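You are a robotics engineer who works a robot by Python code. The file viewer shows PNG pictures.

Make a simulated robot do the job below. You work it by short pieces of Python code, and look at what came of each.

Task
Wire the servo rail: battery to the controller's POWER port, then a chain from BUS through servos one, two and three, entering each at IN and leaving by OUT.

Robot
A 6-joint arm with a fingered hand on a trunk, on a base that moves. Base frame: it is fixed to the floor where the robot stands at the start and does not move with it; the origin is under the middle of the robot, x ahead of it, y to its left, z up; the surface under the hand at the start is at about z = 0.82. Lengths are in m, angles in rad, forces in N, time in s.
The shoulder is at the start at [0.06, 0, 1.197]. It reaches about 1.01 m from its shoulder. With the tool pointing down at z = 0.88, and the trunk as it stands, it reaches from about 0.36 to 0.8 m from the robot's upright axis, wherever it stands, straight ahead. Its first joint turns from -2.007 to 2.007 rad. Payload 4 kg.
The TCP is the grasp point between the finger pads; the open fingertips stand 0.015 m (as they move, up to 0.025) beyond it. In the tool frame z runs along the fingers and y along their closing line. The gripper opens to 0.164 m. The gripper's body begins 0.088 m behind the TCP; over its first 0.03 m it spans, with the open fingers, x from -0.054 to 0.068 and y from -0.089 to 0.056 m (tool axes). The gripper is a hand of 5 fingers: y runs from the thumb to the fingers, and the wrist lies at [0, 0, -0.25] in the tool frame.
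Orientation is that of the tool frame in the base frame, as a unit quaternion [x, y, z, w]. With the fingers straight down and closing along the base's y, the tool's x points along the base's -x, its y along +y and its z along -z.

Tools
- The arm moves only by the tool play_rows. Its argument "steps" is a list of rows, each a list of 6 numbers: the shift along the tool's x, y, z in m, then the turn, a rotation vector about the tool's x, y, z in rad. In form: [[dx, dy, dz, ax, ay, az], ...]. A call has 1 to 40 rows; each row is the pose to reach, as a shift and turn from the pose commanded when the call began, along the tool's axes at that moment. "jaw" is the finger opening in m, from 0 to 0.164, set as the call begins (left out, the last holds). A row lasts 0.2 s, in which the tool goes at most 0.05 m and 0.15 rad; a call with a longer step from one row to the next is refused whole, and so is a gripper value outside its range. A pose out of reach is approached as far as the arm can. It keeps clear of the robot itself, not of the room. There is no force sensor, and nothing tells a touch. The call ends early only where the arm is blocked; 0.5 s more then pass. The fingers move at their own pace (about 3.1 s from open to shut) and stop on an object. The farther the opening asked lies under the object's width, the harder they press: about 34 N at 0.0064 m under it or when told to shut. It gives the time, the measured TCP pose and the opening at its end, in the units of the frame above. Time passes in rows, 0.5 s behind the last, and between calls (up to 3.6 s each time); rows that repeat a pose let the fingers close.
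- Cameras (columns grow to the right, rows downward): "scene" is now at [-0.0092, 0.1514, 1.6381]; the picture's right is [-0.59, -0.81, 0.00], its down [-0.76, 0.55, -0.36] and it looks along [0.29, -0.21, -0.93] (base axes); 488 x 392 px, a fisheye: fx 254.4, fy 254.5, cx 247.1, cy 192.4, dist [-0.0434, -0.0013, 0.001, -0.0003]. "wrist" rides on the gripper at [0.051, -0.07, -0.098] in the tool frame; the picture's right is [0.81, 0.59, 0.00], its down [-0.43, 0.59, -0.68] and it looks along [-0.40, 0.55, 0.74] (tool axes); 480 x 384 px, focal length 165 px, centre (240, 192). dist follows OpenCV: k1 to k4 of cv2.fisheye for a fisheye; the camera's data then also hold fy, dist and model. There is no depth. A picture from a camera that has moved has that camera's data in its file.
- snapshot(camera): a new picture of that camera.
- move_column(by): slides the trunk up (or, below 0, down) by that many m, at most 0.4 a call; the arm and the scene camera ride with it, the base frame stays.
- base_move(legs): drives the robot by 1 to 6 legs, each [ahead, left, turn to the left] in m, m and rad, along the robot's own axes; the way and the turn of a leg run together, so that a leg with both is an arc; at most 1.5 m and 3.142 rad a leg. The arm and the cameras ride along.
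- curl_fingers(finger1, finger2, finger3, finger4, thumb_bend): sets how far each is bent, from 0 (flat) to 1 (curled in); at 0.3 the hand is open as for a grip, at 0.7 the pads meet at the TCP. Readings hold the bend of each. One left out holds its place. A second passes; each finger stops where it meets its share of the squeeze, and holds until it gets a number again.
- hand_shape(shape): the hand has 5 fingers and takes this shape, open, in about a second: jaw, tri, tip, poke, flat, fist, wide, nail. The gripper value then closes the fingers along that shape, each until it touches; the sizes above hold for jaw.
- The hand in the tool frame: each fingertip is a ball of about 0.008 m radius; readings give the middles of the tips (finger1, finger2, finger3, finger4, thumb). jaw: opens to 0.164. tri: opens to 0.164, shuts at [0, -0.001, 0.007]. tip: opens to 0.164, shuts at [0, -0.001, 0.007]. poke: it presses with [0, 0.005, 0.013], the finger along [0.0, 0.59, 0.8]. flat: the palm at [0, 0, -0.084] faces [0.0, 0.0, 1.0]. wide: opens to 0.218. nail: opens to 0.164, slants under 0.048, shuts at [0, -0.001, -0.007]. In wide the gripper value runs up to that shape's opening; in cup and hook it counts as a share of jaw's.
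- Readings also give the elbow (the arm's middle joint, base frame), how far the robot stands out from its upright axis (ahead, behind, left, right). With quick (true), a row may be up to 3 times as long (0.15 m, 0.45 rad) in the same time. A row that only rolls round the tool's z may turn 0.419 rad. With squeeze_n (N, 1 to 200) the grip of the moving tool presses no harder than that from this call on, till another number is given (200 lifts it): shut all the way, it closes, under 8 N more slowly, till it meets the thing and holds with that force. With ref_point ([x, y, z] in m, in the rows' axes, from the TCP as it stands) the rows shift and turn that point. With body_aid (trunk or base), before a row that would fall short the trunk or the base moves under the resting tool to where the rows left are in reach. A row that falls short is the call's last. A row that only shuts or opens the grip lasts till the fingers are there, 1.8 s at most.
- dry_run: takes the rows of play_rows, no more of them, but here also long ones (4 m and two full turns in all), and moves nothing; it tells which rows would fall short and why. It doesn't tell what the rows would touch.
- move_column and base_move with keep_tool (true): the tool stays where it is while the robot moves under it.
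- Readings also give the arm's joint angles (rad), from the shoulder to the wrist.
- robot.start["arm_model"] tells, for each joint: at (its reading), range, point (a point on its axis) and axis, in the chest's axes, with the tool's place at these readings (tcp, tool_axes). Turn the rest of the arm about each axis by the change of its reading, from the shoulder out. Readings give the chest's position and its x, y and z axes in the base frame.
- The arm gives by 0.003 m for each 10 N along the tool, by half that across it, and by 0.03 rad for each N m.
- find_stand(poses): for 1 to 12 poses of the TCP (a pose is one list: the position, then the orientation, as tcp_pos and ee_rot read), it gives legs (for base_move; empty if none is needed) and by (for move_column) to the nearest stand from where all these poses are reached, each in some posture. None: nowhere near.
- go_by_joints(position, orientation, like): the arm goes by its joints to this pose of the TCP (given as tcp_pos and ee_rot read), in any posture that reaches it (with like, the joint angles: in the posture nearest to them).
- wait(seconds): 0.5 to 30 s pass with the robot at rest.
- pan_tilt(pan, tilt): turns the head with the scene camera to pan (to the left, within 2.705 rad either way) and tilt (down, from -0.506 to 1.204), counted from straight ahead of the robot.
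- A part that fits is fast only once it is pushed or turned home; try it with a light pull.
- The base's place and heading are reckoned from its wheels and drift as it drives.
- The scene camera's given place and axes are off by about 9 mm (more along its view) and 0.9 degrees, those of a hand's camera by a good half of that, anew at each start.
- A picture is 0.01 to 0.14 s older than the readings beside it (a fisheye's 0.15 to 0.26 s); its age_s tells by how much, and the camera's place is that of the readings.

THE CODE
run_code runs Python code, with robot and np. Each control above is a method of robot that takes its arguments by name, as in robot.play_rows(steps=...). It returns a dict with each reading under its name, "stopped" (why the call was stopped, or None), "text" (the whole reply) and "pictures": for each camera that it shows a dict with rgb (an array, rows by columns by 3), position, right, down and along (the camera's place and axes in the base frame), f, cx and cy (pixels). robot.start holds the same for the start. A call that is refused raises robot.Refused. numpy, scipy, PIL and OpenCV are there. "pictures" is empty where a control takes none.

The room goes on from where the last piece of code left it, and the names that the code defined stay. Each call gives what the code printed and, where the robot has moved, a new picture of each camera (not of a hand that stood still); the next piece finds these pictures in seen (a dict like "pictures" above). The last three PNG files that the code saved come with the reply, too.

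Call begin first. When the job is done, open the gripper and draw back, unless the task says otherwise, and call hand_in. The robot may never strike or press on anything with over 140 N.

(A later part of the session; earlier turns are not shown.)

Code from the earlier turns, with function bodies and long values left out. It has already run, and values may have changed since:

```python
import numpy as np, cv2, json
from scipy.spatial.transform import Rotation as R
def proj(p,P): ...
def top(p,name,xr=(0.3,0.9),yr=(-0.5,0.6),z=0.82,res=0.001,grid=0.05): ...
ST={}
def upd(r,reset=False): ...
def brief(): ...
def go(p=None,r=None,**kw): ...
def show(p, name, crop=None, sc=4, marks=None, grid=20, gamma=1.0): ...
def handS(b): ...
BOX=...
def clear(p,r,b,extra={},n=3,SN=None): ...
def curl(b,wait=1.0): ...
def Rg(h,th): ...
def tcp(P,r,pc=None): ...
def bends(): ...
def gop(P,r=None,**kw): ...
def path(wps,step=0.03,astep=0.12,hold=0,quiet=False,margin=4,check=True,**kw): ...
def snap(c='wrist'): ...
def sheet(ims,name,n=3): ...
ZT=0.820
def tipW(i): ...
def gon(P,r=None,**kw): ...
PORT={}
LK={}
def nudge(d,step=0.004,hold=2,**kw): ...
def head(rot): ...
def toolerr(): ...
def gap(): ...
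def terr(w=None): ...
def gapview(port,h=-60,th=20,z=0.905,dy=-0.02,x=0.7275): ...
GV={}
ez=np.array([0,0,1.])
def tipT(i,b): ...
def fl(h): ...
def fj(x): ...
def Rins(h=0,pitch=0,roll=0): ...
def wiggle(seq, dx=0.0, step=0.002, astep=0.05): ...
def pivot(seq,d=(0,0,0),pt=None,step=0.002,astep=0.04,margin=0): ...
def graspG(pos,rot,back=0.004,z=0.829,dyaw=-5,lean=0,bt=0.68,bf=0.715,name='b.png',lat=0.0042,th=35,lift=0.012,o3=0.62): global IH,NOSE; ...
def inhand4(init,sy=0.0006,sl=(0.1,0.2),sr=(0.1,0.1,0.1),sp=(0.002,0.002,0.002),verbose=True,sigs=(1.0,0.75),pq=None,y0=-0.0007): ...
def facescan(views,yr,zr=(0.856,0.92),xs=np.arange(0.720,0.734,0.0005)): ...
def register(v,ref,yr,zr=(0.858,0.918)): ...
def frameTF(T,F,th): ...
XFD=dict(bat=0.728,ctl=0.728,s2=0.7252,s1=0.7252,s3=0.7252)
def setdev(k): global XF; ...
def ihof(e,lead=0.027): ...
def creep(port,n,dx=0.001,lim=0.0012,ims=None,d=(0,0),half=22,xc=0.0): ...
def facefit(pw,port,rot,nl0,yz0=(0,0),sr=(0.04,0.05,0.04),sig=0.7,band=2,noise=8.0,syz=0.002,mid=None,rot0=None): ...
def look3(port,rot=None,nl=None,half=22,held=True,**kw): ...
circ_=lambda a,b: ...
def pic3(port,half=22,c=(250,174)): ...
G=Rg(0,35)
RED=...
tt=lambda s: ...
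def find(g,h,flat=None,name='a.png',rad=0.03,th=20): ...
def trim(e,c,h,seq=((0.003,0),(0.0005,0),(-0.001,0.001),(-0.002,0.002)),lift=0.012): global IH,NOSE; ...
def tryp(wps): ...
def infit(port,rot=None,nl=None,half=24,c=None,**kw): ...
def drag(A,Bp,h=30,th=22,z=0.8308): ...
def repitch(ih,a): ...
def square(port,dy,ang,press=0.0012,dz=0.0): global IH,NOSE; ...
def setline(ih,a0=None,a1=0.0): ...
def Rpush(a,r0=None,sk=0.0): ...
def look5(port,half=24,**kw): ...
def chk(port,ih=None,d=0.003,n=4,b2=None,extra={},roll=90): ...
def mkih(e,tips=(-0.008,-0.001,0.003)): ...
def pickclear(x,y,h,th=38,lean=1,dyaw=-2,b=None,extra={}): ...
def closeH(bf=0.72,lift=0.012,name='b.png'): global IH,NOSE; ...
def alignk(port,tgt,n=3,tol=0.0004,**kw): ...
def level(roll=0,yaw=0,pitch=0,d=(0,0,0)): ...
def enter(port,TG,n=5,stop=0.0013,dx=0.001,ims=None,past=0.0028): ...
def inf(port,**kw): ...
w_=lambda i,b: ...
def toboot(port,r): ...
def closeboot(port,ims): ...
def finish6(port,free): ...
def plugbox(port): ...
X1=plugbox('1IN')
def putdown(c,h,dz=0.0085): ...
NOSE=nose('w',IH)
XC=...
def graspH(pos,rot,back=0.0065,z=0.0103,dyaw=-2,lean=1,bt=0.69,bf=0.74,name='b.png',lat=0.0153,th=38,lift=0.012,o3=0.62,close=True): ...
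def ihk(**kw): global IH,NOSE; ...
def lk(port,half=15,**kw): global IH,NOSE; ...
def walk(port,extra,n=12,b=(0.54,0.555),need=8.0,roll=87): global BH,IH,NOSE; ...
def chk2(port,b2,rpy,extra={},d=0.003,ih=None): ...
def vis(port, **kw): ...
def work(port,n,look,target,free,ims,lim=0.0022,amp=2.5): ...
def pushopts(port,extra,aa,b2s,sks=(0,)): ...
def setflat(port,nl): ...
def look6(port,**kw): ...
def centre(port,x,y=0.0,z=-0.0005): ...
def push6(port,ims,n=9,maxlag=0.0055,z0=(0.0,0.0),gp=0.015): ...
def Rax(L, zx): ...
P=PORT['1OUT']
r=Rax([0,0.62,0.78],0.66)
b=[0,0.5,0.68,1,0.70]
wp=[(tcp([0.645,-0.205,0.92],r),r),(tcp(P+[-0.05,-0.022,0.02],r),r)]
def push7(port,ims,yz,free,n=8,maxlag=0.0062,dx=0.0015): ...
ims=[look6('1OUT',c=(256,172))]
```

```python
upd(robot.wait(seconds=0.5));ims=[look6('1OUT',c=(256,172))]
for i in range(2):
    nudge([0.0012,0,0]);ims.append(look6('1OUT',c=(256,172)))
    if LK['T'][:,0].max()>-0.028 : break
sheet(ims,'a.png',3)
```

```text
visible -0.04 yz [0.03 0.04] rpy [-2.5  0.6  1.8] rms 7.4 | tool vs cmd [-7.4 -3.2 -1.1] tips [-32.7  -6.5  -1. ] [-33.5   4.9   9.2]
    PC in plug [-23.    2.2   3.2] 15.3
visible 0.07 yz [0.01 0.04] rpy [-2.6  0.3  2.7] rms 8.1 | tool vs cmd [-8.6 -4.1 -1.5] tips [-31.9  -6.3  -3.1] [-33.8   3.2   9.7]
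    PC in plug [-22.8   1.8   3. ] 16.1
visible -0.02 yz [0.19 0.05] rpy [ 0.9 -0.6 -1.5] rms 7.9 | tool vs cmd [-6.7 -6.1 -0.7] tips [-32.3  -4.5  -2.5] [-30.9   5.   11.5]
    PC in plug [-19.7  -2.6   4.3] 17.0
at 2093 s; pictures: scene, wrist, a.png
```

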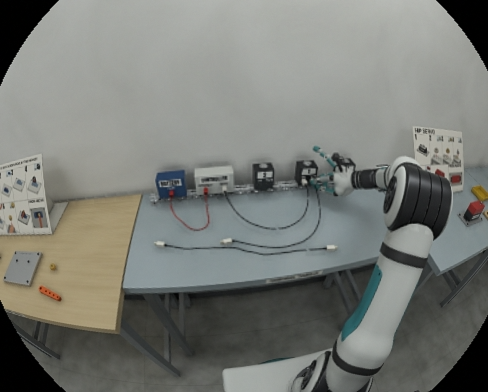

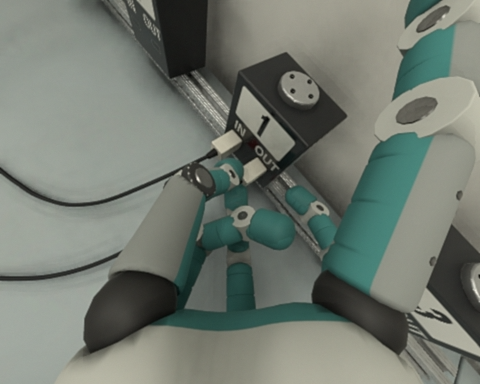

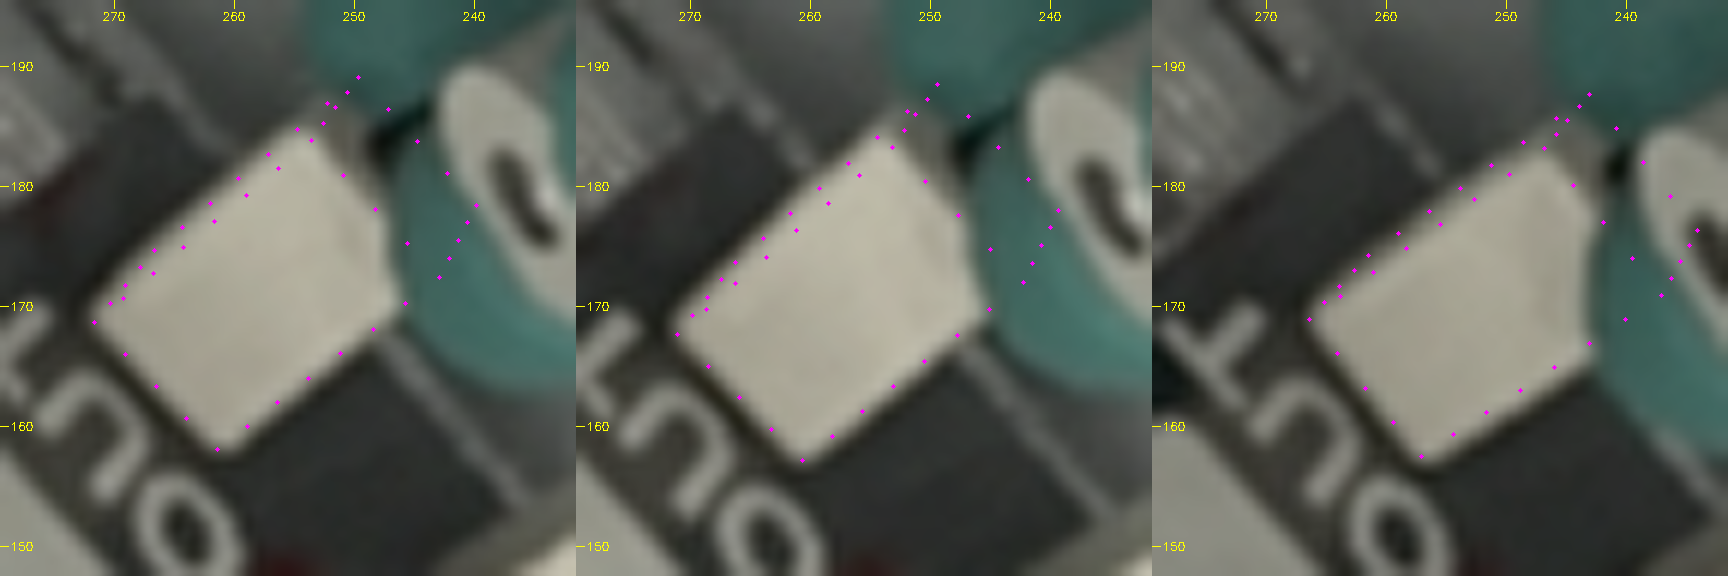

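```python
def leaveR():
    curl([None,None,0.59,None,0.655],0)
    nudge([-0.008,-0.004,0.003],step=0.004,hold=0)
    nudge([-0.012,-0.018,0.012],step=0.006,hold=0)
    nudge([-0.03,-0.012,0.05],step=0.015,hold=0)
    curl([None,0.61,None,None,None],0)
def topcheck(y,name='a.png',x=0.7245):
    r=Rg(-30,20);gop([0.63,y-0.045,0.96],r,quiet=True)
    PORT['mid']=np.array([0.725,y,0.869]);gapview('mid',h=-50,th=22,x=x,z=0.91);w=GV['mid'];del PORT['mid']
    top(w,name,xr=(0.68,0.74),yr=(y-0.042,y+0.042),z=0.875,res=0.0001,grid=0.01)
nudge([-0.0065,0,0],step=0.002);look6('1OUT',c=(256,172))
leaveR();topcheck(-0.1525)
```

```text
visible -0.09 yz [0.27 0.08] rpy [-1.7 -0.3 -0.9] rms 7.9 | tool vs cmd [-3.4 -3.1 -1.6] tips [-32.9  -5.6  -3.2] [-35.3   5.1  10.3]
    PC in plug [-23.1   0.4   3.1] 17.4
mid cam [ 0.7234 -0.1721  1.0166]
at 2104 s; pictures: scene, wrist, a.png
```

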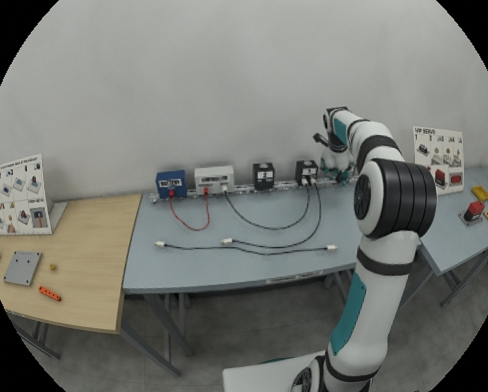

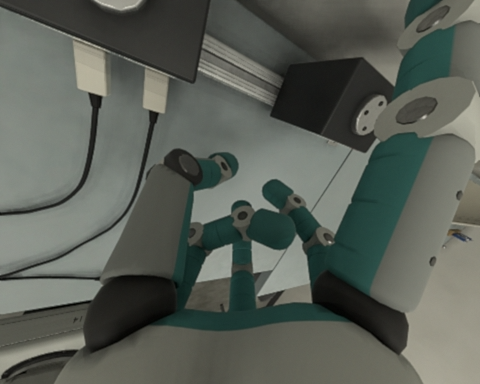

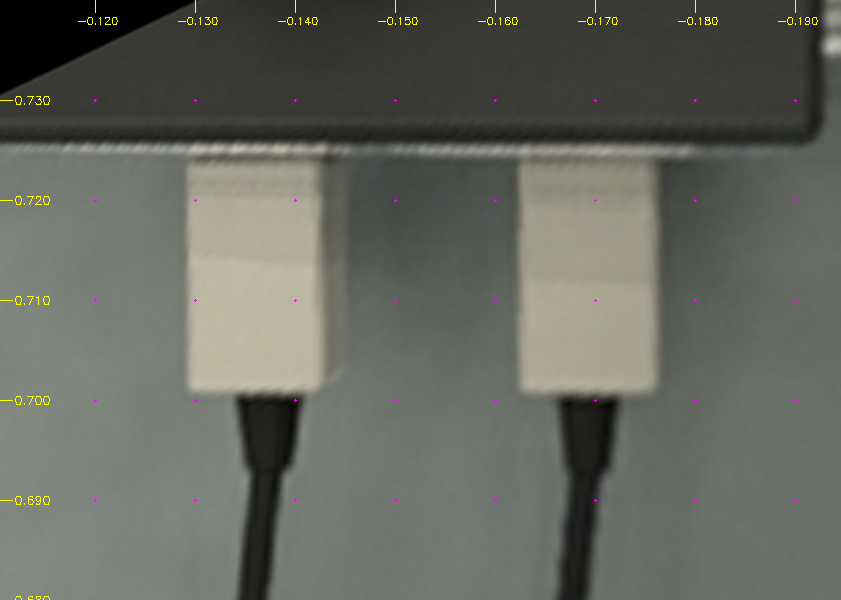

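```python
gop([0.62,-0.20,0.97],ST['cR'],quiet=True)
r=Rg(20,20);wp=[(tcp([0.56,-0.05,0.98],Rg(-15,20)),Rg(-15,20)),(tcp([0.50,0.06,0.94],r),r)]
print(tryp(wp));path(wp,hold=3)
w=snap();top(w,'a.png',xr=(0.38,0.76),yr=(-0.12,0.42),res=0.0006,z=0.825)
```

```text
every row is in reach
t 2108.6 p [0.5018 0.0589 0.9468] err [-0.0001 -0.0018 -0.0014] rerr [ 0.0013  0.0006 -0.0037] w 0.1 stop None J [-0.079, -0.229, 0.0, 2.032, 0.112, 1.004, 0.944]
at 2109 s; pictures: scene, wrist, a.png
```

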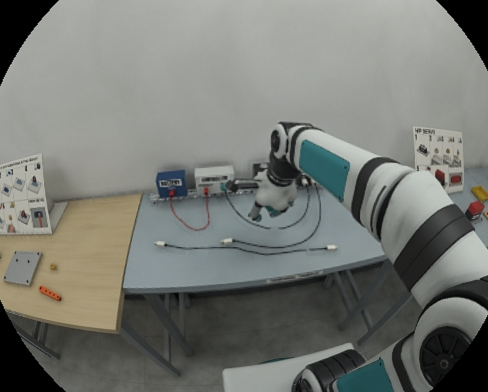

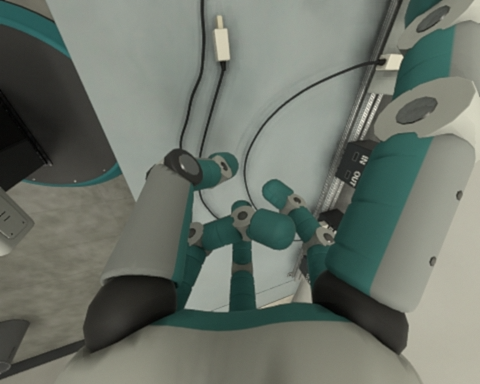

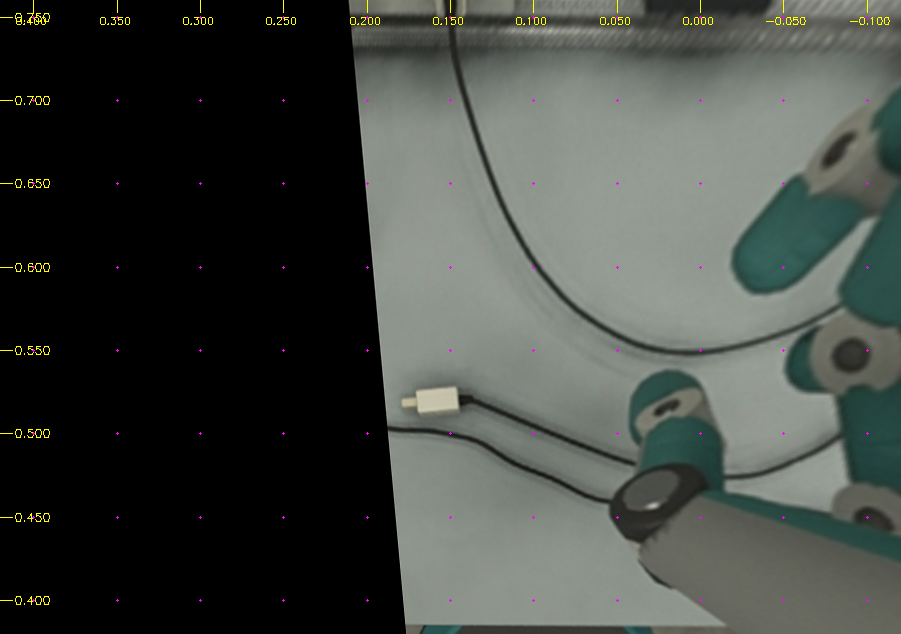

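```python
gop([0.51,0.19,0.90],Rg(40,22),quiet=True)
drag([0.520,0.207],[[0.462,0.190]],h=40,z=0.8297)
gop([0.50,0.145,0.885],Rg(60,20),quiet=True,hold=3)
w=snap();top(w,'a.png',xr=(0.42,0.60),yr=(0.06,0.26),res=0.0003,z=0.827,grid=0.02);brief()
```

```text
[0.5201 0.2071 0.829 ]
[0.4543 0.1918 0.83  ]
t 2118.4 p [0.5008 0.1458 0.8934] err [-0.0002 -0.0009  0.0002] rerr [-0.0006  0.0034  0.001 ] w 0.0992 stop None J [-0.176, -0.075, 0.0, 2.019, 0.319, 0.993, 0.239]
at 2118 s; pictures: scene, wrist, a.png
```

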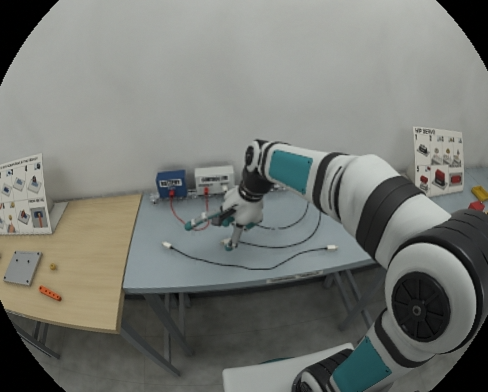

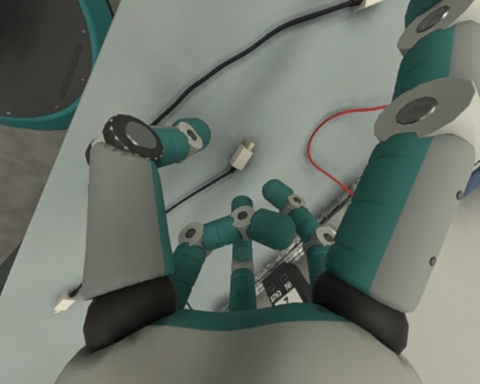

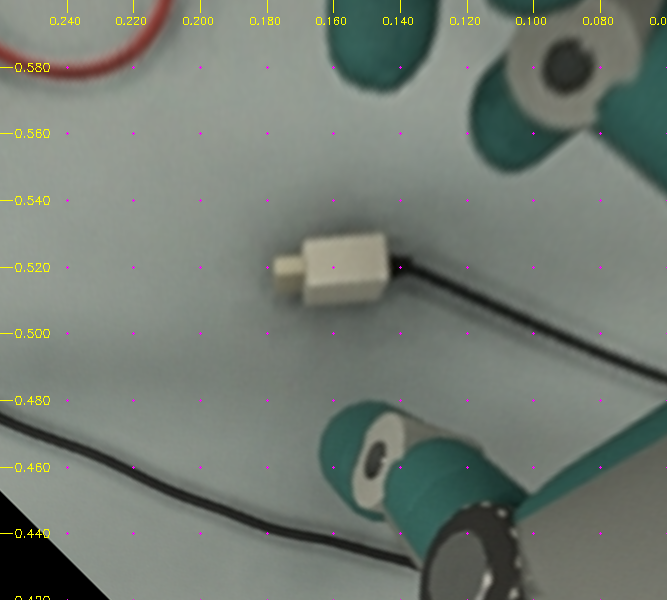

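```python
drag([0.539,0.155],[[0.514,0.155]],h=50,z=0.837)
gop([0.50,0.145,0.885],Rg(60,20),quiet=True,hold=3)
w=snap();top(w,'a.png',xr=(0.45,0.57),yr=(0.10,0.22),res=0.0002,z=0.827,grid=0.02)
```

```text
[0.5395 0.1542 0.8357]
[0.5151 0.1554 0.8357]
at 2125 s; pictures: scene, wrist, a.png
```

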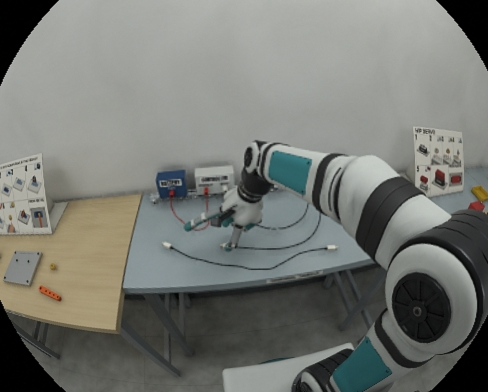

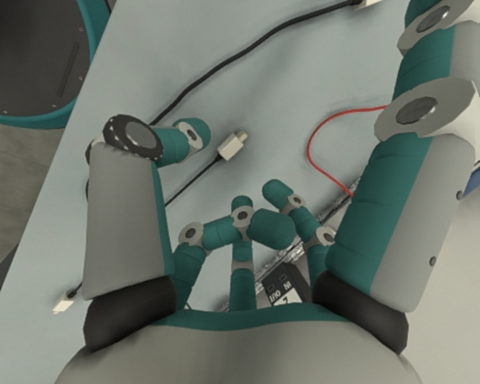

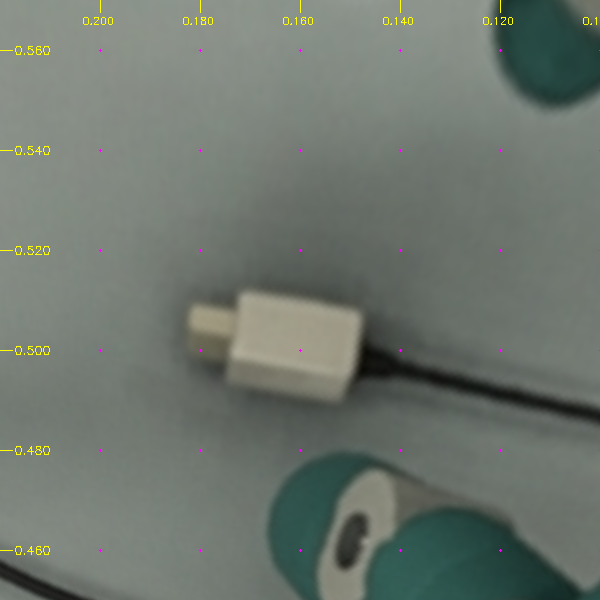

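```python
drag([0.482,0.162],[[0.510,0.159]],h=60,z=0.8385)
gop([0.50,0.145,0.885],Rg(60,20),quiet=True,hold=3)
w=snap();top(w,'a.png',xr=(0.45,0.57),yr=(0.10,0.22),res=0.0002,z=0.827,grid=0.02)
```

```text
[0.4802 0.1607 0.8378]
[0.5125 0.155  0.8361]
at 2133 s; pictures: scene, wrist, a.png
```

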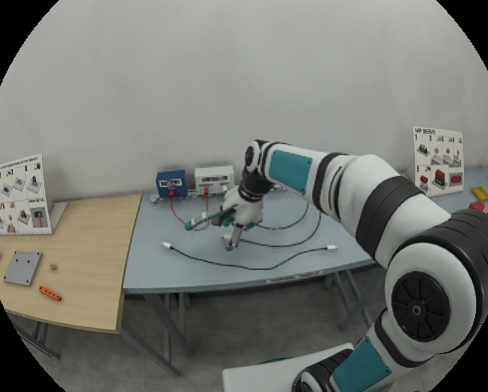

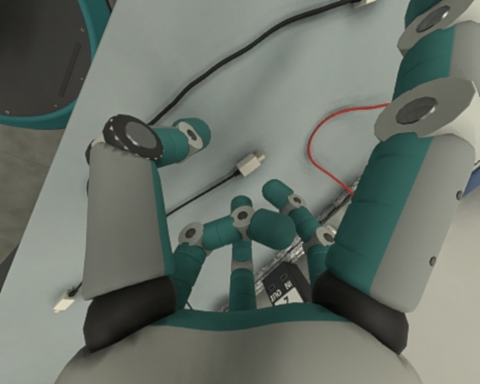

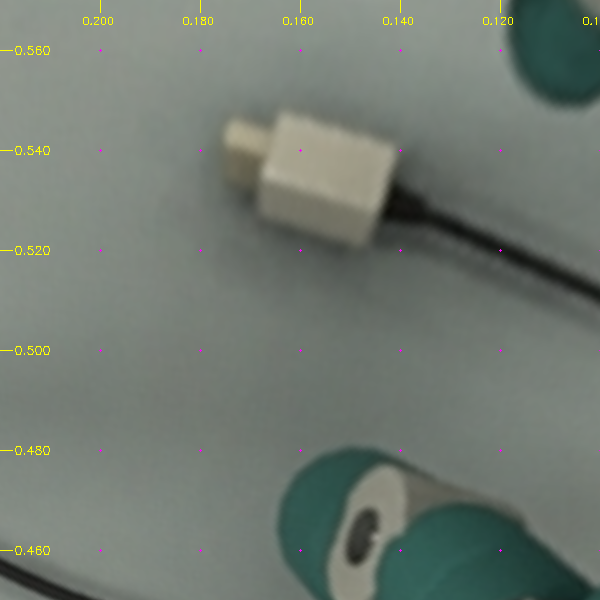

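```python
pos,rot=find([0.533,0.155],74,name='b.png')
def tip(pos,rot,s=1,trav=0.0,z=0.8385,h=None):
    hh=head(rot);f,l=fl(hh);c=pos[:2]
    drag(c-s*0.019*l[:2],[c+s*trav*l[:2]],h=hh-20 if h is None else h,z=z)
tip(pos,rot,1)
pos,rot=find(pos[:2]+0.013*fl(head(rot))[1][:2],head(rot))
```

```text
[(0.179, False), (0.18, False), (0.18, False), (0.33, True), (0.33, True), (0.33, True)]
on edge [0.5316 0.1537 0.8274] 71.9
[0.5493 0.149  0.839 ]
[0.5313 0.1547 0.8387]
[(0.167, False), (0.167, False), (0.167, False), (0.305, True), (0.305, True), (0.306, True)]
on edge [0.5174 0.1587 0.8274] 74.2
at 2143 s; pictures: scene, wrist, b.png, a.png
```

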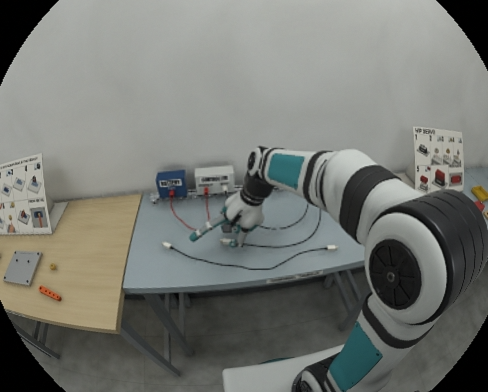

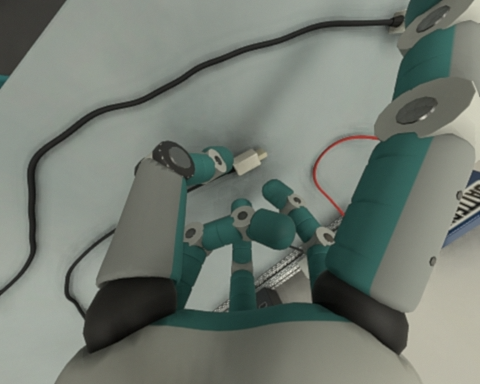

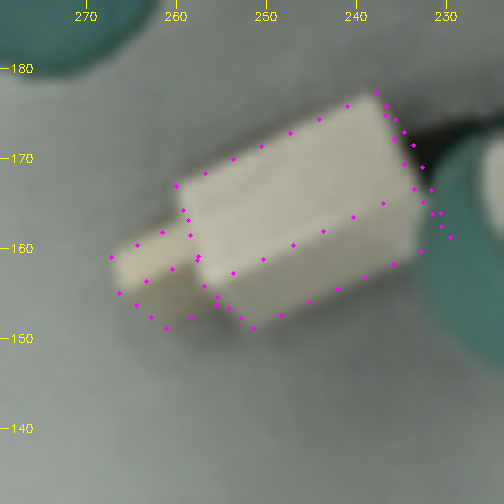

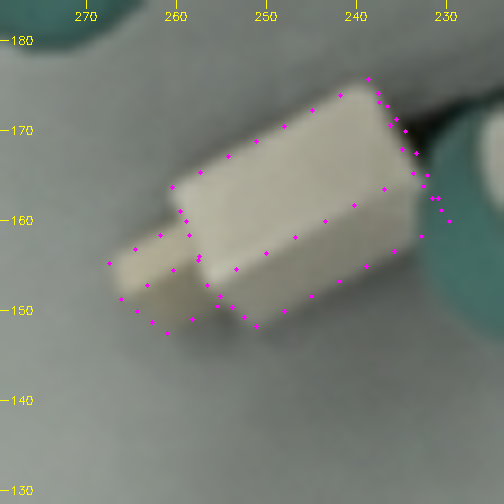

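```python
def tip2(pos,rot,s=1,d0=0.0035,trav=0.016,z=0.8408,h=None):
    hh=head(rot);f,l=fl(hh);c=pos[:2]
    drag(c+s*d0*l[:2],[c+s*(d0+trav)*l[:2]],h=hh-20 if h is None else h,z=z)
tip2(pos,rot,1)
gop([0.50,0.145,0.885],Rg(60,20),quiet=True,hold=3)
w=snap();top(w,'a.png',xr=(0.45,0.57),yr=(0.10,0.22),res=0.0002,z=0.827,grid=0.02)
```

```text
[0.5116 0.1621 0.8425]
[0.4982 0.1651 0.8436]
at 2150 s; pictures: scene, wrist, a.png
```

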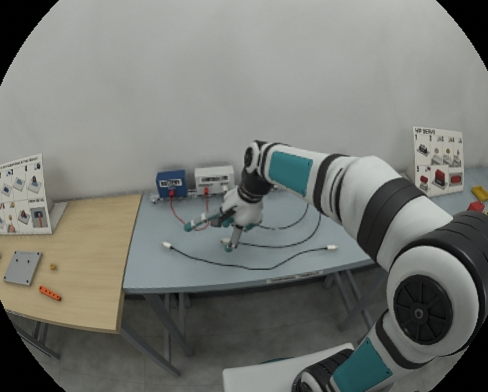

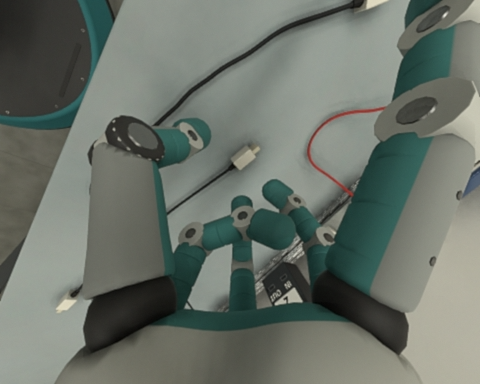

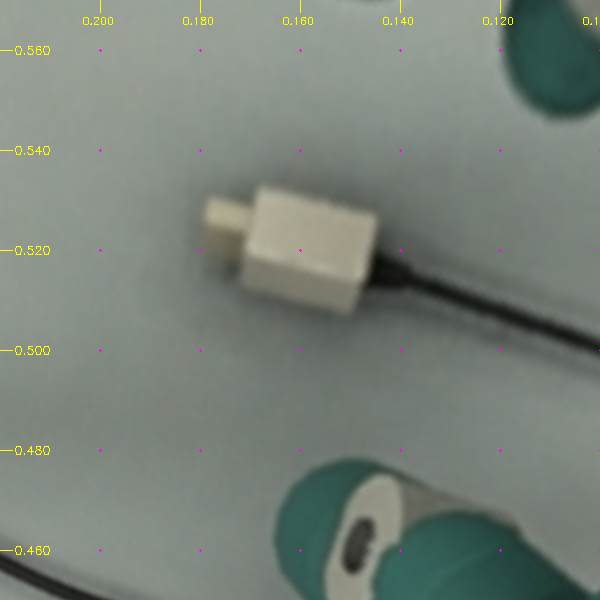

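```python
def tip3(pos,rot,s=1,d0=0.001,trav=(0.006,0.012,0.018),z=0.8388,h=None,th=22):
    hh=head(rot);f,l=fl(hh);h=hh-20 if h is None else h
    curl([None,None,0.62,None,0.5],0);t3=tipT(2,0.62);r=R.from_rotvec(np.radians(8)*fl(h)[0])*Rg(h,th);A=np.r_[pos[:2],z]+s*d0*l
    go(tcp(A+[0,0,0.012],r,t3),r,quiet=True,hold=2);e=terr();ims=[]
    for d in (0,)+tuple(trav):
        go(tcp(A+s*d*l-e,r,t3),r,quiet=True,step=0.003,hold=1,margin=-2);w=snap();print(d,(np.array([f,l,ez])@(tipW(2)-np.r_[pos[:2],ZT])*1000).round(1))
        c=proj(w,np.r_[pos[:2],0.828]).astype(int);ims.append(show(w,None,(c[0]-30,c[1]-30,c[0]+30,c[1]+30),5,grid=20))
    nudge([0,0,0.03],step=0.01,margin=-3);sheet(ims,'b.png',4)
pos,rot=find([0.519,0.159],76)
tip3(pos,rot,1)
gop([0.50,0.145,0.885],Rg(60,20),quiet=True,hold=3)
w=snap();top(w,'a.png',xr=(0.45,0.57),yr=(0.10,0.22),res=0.0002,z=0.827,grid=0.02)
```

```text
[(0.204, False), (0.204, False), (0.204, False), (0.358, True), (0.358, True), (0.359, True)]
on edge [0.5186 0.1593 0.8276] 75.4
0 [ 0.9  3.3 21.6]
0.006 [-1.7  9.4 20.5]
0.012 [ 2.  11.7 19.8]
0.018 [-0.7 19.6 19.7]
at 2161 s; pictures: scene, wrist, b.png, a.png
```

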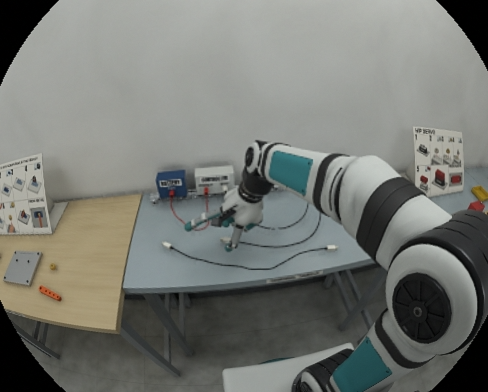

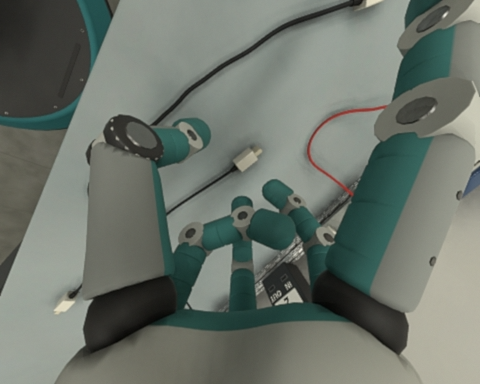

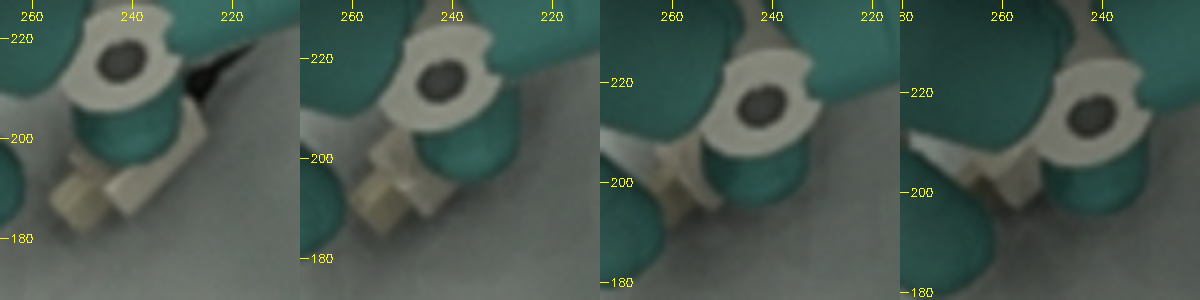

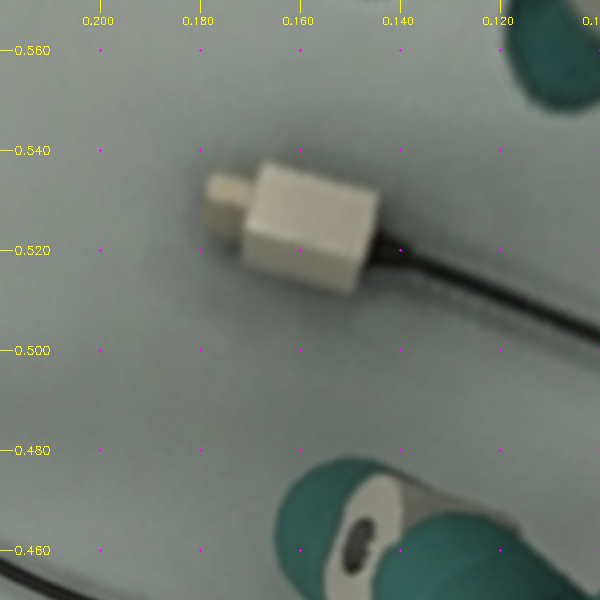

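```python
BH=[0.0,0.64,0.64,1.0,0.71]
def mkih(e,tips=(-0.009,-0.001,0.003)):
    M=(np.array([-0.0105,0.0145,0.011])+np.array([0.0,-0.007,0.0055]))/2;rot=G.inv()*R.from_euler('xyz',e,degrees=True);return (M-rot.apply(tips),rot)
XFD['s2']=0.7245
for e in [(19,2,5),(19,8,5),(19,15,5),(19,22,5),(24,15,8)]:
    ih=mkih(e);print(e,[chk2('2IN',b2,(87,1,0),ih=ih)[:3] for b2 in (0.64,)],chk2('2IN',0.66,(87,1,0),ih=ih)[:1])
    S,N=handS([0,0.64,0.64,1,0.71]);C=ih[1].inv().apply(S[:,:3]-ih[0]);q_=np.abs(C)-np.array([0.012,0.006,0.0066]);d=np.linalg.norm(np.maximum(q_,0),axis=1)-S[:,3];print('     f2 to plug',min(round(float(d[i])*1000,1) for i in range(len(N)) if N[i][:2]=='f2'))
XFD['s2']=0.7252;print(PORT['2IN'],BOX['s2'])
```

```text
(19, 2, 5) [[(3.5, 's2', 'f2.1'), (10.4, 'table', 'f3.0'), (20.4, 'wall', 'f1.2')]] [(6.0, 's2', 'f2.1')]
     f2 to plug 3.7
(19, 8, 5) [[(5.5, 's2', 'f2.2'), (8.6, 'table', 'f3.0'), (24.8, 'rail', 'f2.2')]] [(7.6, 's2', 'f2.2')]
     f2 to plug 5.2
(19, 15, 5) [[(6.4, 'table', 'f3.0'), (7.4, 's2', 'f2.2'), (26.5, 'rail', 'f2.2')]] [(6.4, 'table', 'f3.0')]
     f2 to plug 6.6
(19, 22, 5) [[(4.0, 'table', 'f3.0'), (9.5, 's2', 'f2.2'), (28.4, 'rail', 'f2.2')]] [(4.0, 'table', 'f3.0')]
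     f2 to plug 7.8
(24, 15, 8) [[(7.9, 's2', 'f2.2'), (11.6, 'table', 'f3.0'), (27.4, 'rail', 'f2.2')]] [(9.5, 's2', 'f2.2')]
     f2 to plug 7.0
[0.7252 0.0241 0.8705] ([0.7245, -0.025, 0.84], [0.777, 0.043, 0.928])
at 2161 s; pictures: none, as the robot has not moved
```

```python
curl([None,0.635,None,None,None],0)
pos,rot=find([0.524,0.158],74);print(pickclear(pos[0],pos[1],head(rot),extra=RED))
graspH(pos,rot,back=0.0072,lean=1,bt=0.715,bf=0.72,o3=0.6,th=39,z=0.0106,lift=0);print(ST['r']['bend'],(np.array(ST['r']['fingertips'])*1000).round(1).tolist())
```

```text
[(0.2, False), (0.2, False), (0.2, False), (0.345, True), (0.345, True), (0.345, True)]
on edge [0.524  0.1581 0.8276] 74.2
(101.9, 'redcab', 'f2.1')
clear [(np.float64(10.3), 'table', 'f5.1'), (np.float64(161.9), 'ctl', 'f3.0')]
track err [-0.8461 -0.5989 -1.5157] [-0.7714 -1.7355 -1.2967]
err [-0.3546 -0.6678 -0.0758] tips [-8.  15.9 11. ] [-11.3 -16.7  11.2] [0.0, 0.63, 0.6, 1.0, 0.71] 32.8 [ 0.3 -5.6  4.7]
plug moved [ 0.7815 -1.1053 -0.9604]
tips [-12.1  17.4  10. ] [-5.9 -6.7  9.6] [0.0, 0.63, 0.63, 1.0, 0.69] 24.9
closed [0.5301 0.1596 0.8286] [-11.6   7.6 101.4]
[0.0, 0.63, 0.63, 1.0, 0.69] [[111.5, -36.0, -11.0], [12.7, 18.4, 6.6], [-9.1, 15.1, 11.4], [20.4, 5.3, -46.4], [-0.5, -7.6, 5.9]]
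at 2173 s; pictures: scene, wrist, a.png, b.png
```

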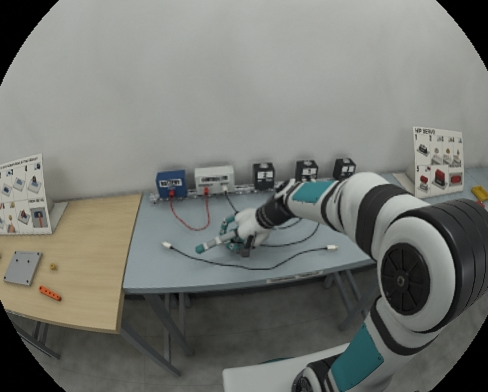

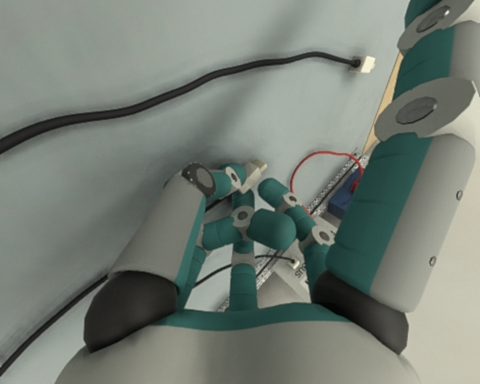

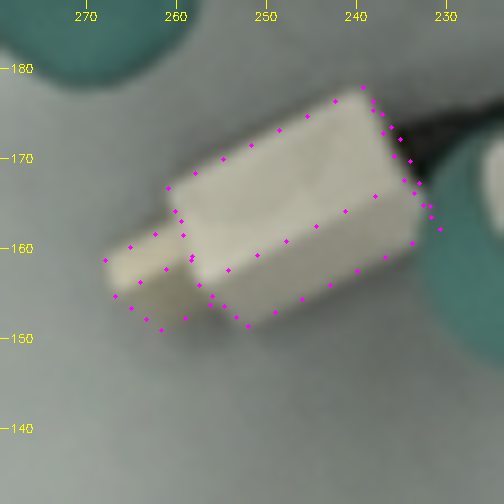

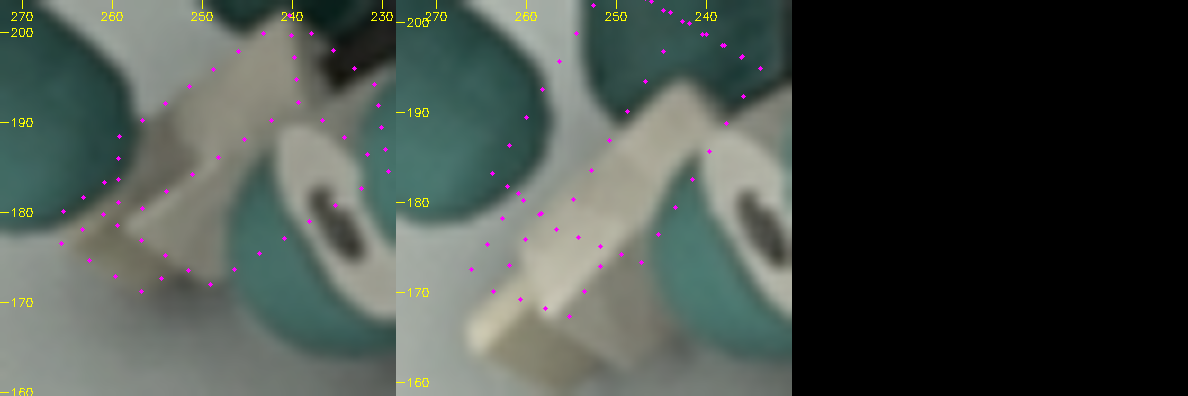

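```python
IH=mkih((12,7,4),(-0.011,0,0.003));ims=[ihk(sigs=(2,1.2,0.8))]
nudge([0,0,0.006],margin=-5);ims.append(ihk());ims.append(ihk())
upd(robot.wait(seconds=3));ims.append(ihk())
sheet(ims,'a.png',4);BH=bends();print(chk2('2IN',BH[1],(87,1,0)))
```

```text
in hand: tips in plug [-11.3  -0.2   4.5] line [-0.6  5.6] rpy [6.4 3.3 5.3] nose [33.7 -1.4 -7. ] rms 6.6 gap 24.9
      [0.0, 0.63, 0.63, 1.0, 0.69] [-9.1 15.1 11.4 -0.5 -7.6  5.9]
in hand: tips in plug [-10.9  -0.1   5.2] line [2.  5.6] rpy [9.5 3.  5.3] nose [33.1 -1.  -7.3] rms 6.9 gap 25.5
      [0.0, 0.63, 0.63, 1.0, 0.69] [-10.   14.9  11.4   0.4  -7.6   5.4]
in hand: tips in plug [-10.9  -0.1   5.2] line [2.2 5.5] rpy [9.6 2.9 5.5] nose [33.1 -1.  -7.2] rms 6.9 gap 25.5
      [0.0, 0.63, 0.63, 1.0, 0.69] [-10.   14.9  11.4   0.4  -7.6   5.4]
in hand: tips in plug [-10.7  -0.1   5.1] line [2.5 5.2] rpy [9.9 2.7 5.7] nose [33.  -0.8 -7. ] rms 6.5 gap 25.5
      [0.0, 0.63, 0.63, 1.0, 0.69] [-10.   14.9  11.4   0.4  -7.6   5.4]
[(4.7, 's2', 'f2.1'), (6.6, 'table', 'f3.0'), (18.0, 'rail', 'f2.1')]
at 2176 s; pictures: scene, wrist, a.png
```

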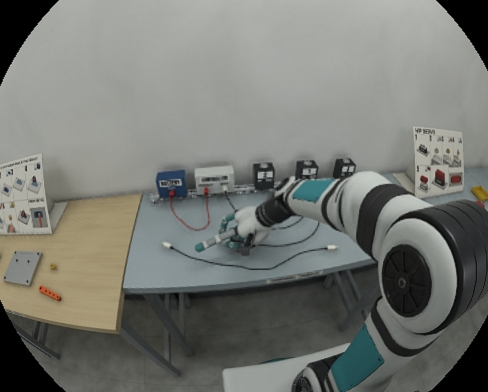

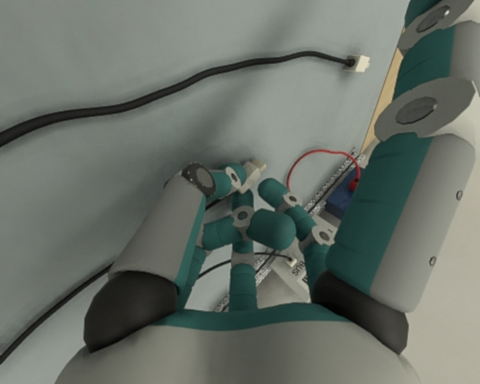

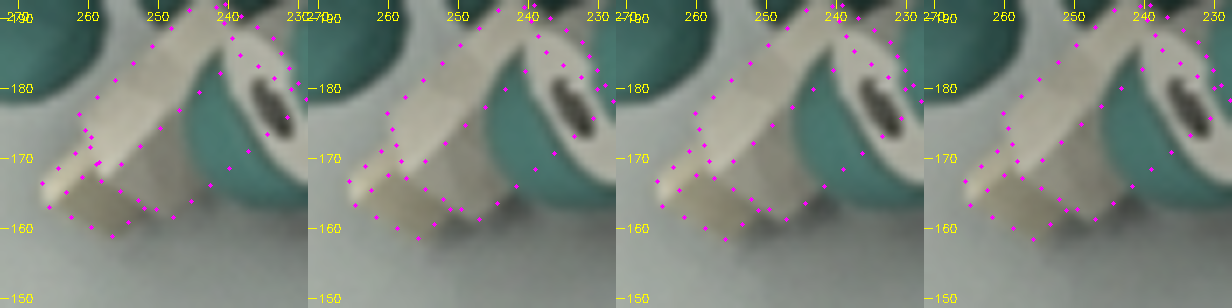

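```python
setdev('s2');P=PORT['2IN']
nudge([0,0,0.04],step=0.008,hold=0)
r1=Rins(40,12,40);r2=Rins(0,4,80)
wp=[(tcp([0.60,0.085,0.90],r1,NOSE),r1),(tcp(P+[-0.04,0,0.010],r2,NOSE),r2)]
print(tryp(wp),chk2('2IN',BH[1],(87,1,0),XC))
path(wp,step=0.012,astep=0.08,hold=2)
ihk(sr=(0.08,0.15,0.08));BH=bends()
print(chk2('2IN',BH[1],(87,1,0),XC))
gon(P+[-0.018,0.0,0.004],Rins(0,2,86),step=0.008,astep=0.05,hold=2)
LK['c']=(257,166)
sheet([lk('2IN',half=25,sr=(0.06,0.1,0.08))],'a.png',1)
```

```text
every row is in reach [(3.5, 'C2', 'palm'), (4.7, 's2', 'f2.1'), (6.6, 'table', 'f3.0')]
t 2184.8 p [0.6517 0.011  0.8899] err [-0.0005 -0.0015 -0.0015] rerr [-0.0016  0.0003  0.0027] w 0.102 stop None J [0.365, 0.295, 0.0, 1.972, 1.463, 1.1, 0.562]
in hand: tips in plug [-9.7 -1.8  3.8] line [ 3.7 -3.5] rpy [18.1 -0.2  8. ] nose [31.4  1.6 -3.7] rms 6.7 gap 24.4
      [0.0, 0.63, 0.63, 1.0, 0.69] [-10.   14.9  11.4  -0.7  -6.9   5.4]
[(2.0, 's2', 'f2.1'), (14.1, 'table', 'f3.0'), (14.4, 'wall', 'f1.2')]
t 2186.1 p [0.6753 0.0131 0.8813] err [-0.0007 -0.0008 -0.0014] rerr [ 0.001  -0.0021 -0.0045] w 0.102 stop None J [0.344, 0.36, 0.0, 1.876, 1.41, 1.086, 0.607]
e -19.0 -0.6 -0.8 | ray 24.2 -47.6 | rpy 86.7 2.1 -0.4 | lag -2.4 -2.3 -1.4 | tips -9.5 -1.9 3.9 gap 24.4 th -6.9 5.4 cmdx 676.0
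at 2186 s; pictures: scene, wrist, a.png
```

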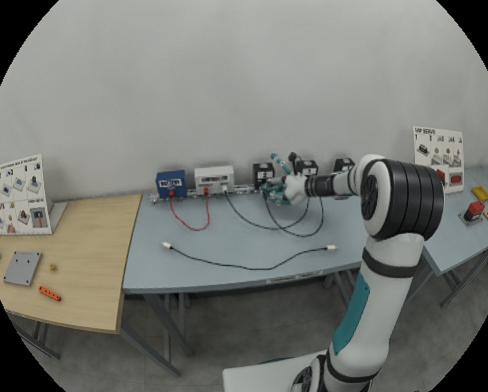

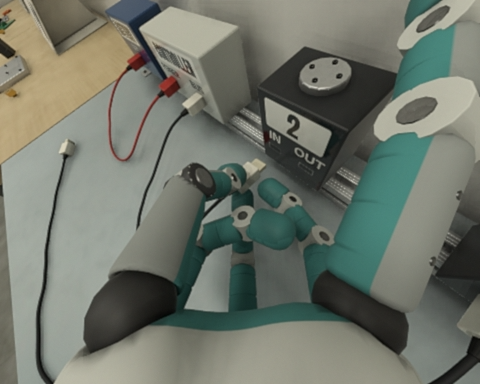

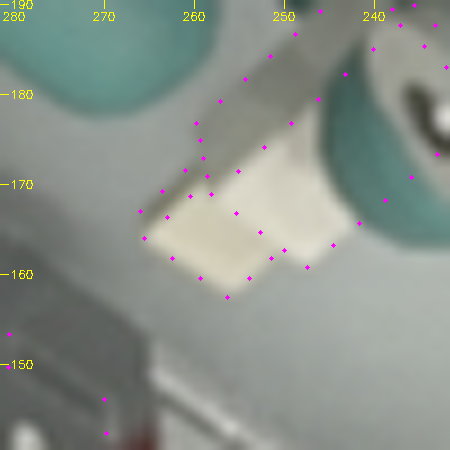

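```python
print(chk2('2IN',BH[1],(88,1,-4),XC))
level(roll=88,pitch=1,yaw=-4,d=np.array([-0.0055,-0.0005,0.001])-LK['e'])
LK['c']=(259,163)
ims=[lk('2IN')]
enter('2IN',np.array([-0.0005,-0.0005,0.001]),n=5,ims=ims,stop=0.001)
sheet(ims,'a.png',3)
```

```text
[(4.3, 's2', 'f2.2'), (13.5, 'table', 'f3.0'), (17.7, 'wall', 'f1.2')]
e -4.9 -0.3 1.3 | ray 5.3 -9.3 | rpy 88.1 0.8 -3.7 | lag -1.9 -2.2 -1.3 | tips -9.5 -1.9 3.9 gap 24.4 th -6.9 5.4 cmdx 688.7
e -4.3 -0.9 1.3 | ray 4.0 -8.0 | rpy 88.1 0.5 -3.8 | lag -2.2 -2.6 -1.3 | tips -9.5 -1.9 3.9 gap 24.4 th -6.9 5.4 cmdx 689.7
e -3.5 -0.8 0.3 | ray 3.2 -7.2 | rpy 87.7 0.2 -4.1 | lag -2.3 -2.6 -2.2 | tips -9.4 -1.8 3.9 gap 24.4 th -6.9 5.4 cmdx 690.7
e -1.8 0.0 1.1 | ray 2.1 -2.7 | rpy 88.6 1.2 -3.9 | lag -1.8 -2.3 -1.4 | tips -9.6 -1.8 4.1 gap 24.4 th -6.9 5.4 cmdx 691.7
e -2.1 -0.6 1.3 | ray 1.8 -3.2 | rpy 88.5 1.0 -4.2 | lag -2.4 -2.5 -1.2 | tips -9.6 -1.7 4.2 gap 24.4 th -6.9 5.4 cmdx 691.9
e -1.1 -0.5 1.3 | ray 0.8 -1.0 | rpy 88.4 0.3 -4.9 | lag -2.4 -2.2 -1.2 | tips -9.7 -1.4 4.5 gap 24.4 th -6.9 5.4 cmdx 692.9
at 2191 s; pictures: scene, wrist, a.png
```

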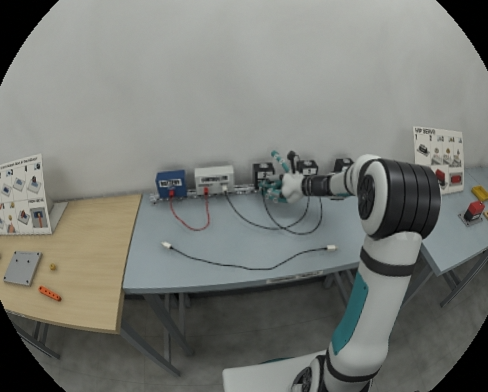

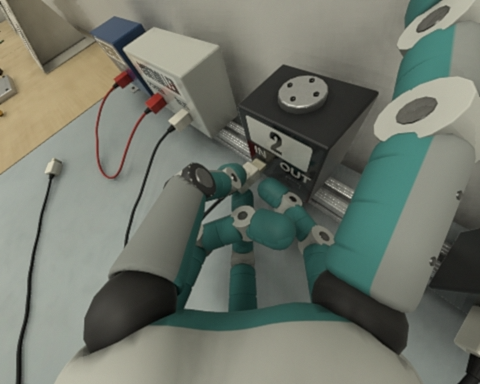

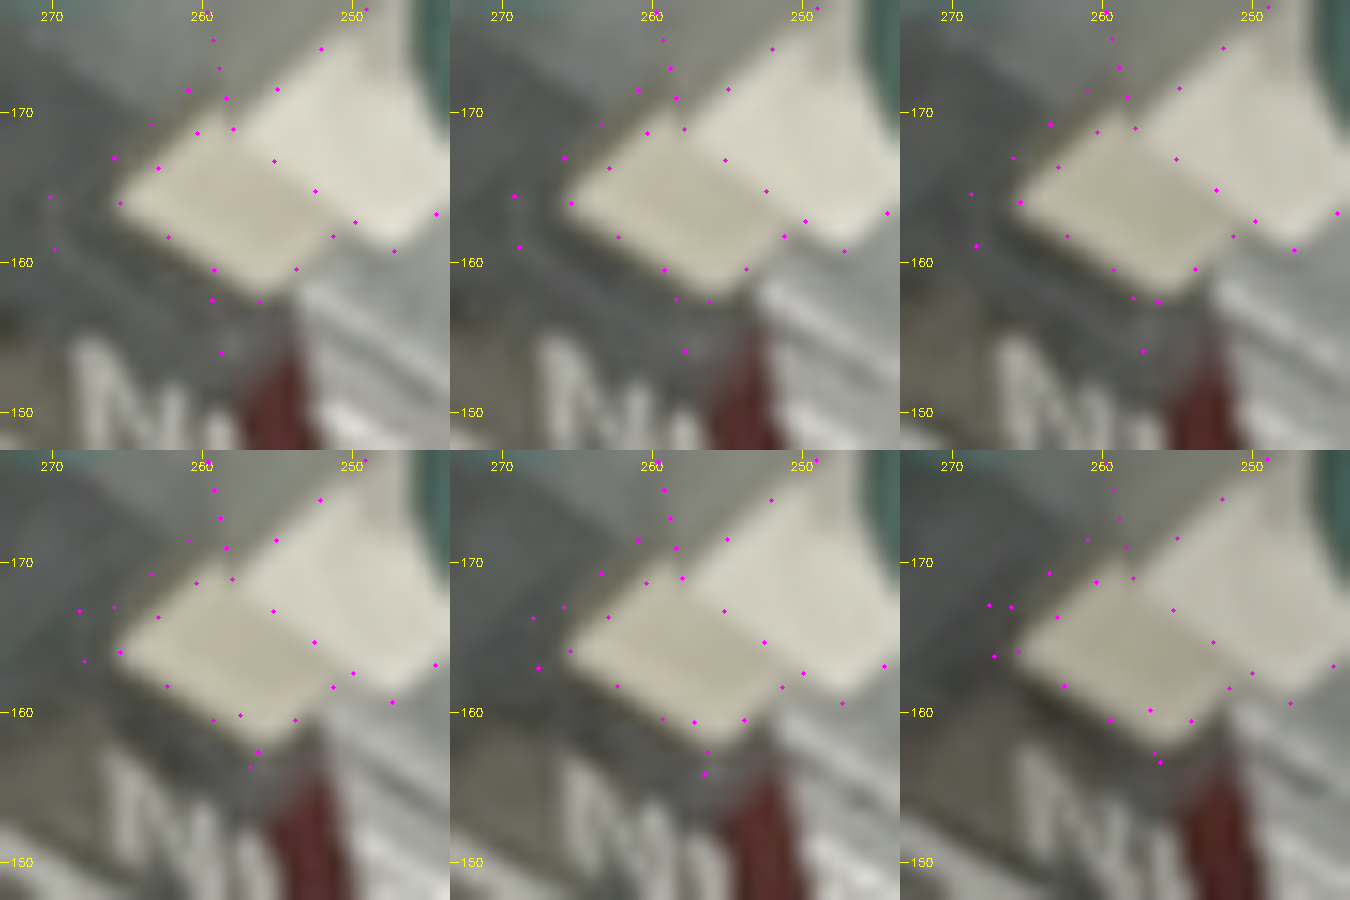

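```python
TG=np.array([0.0008,0.0008,-0.0022])
nudge([0,0.0012,-0.0034]);ims=[lk('2IN')]
enter('2IN',TG,n=4,ims=ims,stop=0.0009)
sheet(ims,'a.png',3)
```

```text
e -1.1 1.2 -3.0 | ray 2.5 -5.4 | rpy 88.5 1.1 -4.5 | lag -2.4 -2.0 -1.8 | tips -9.7 -1.6 4.5 gap 24.4 th -6.9 5.4 cmdx 692.9
e 1.1 1.0 -2.9 | ray -0.2 -0.7 | rpy 88.7 1.1 -3.6 | lag -1.6 -2.5 -2.2 | tips -10.1 -1.5 4.6 gap 24.4 th -6.9 5.4 cmdx 693.9
e 1.7 1.5 -3.6 | ray -0.5 0.2 | rpy 89.0 3.0 -1.4 | lag -1.6 -2.9 -1.9 | tips -9.9 -1.6 4.3 gap 24.4 th -6.9 5.4 cmdx 694.9
e 2.0 2.0 -4.2 | ray -0.4 0.2 | rpy 89.4 4.4 -1.5 | lag -2.4 -2.4 -1.8 | tips -9.9 -1.6 4.3 gap 24.4 th -6.9 5.4 cmdx 695.9
e 2.1 2.0 -4.5 | ray -0.4 0.1 | rpy 90.7 5.1 -2.2 | lag -3.0 -2.2 -1.8 | tips -9.5 -1.5 4.6 gap 24.4 th -6.9 5.4 cmdx 696.9
at 2195 s; pictures: scene, wrist, a.png
```

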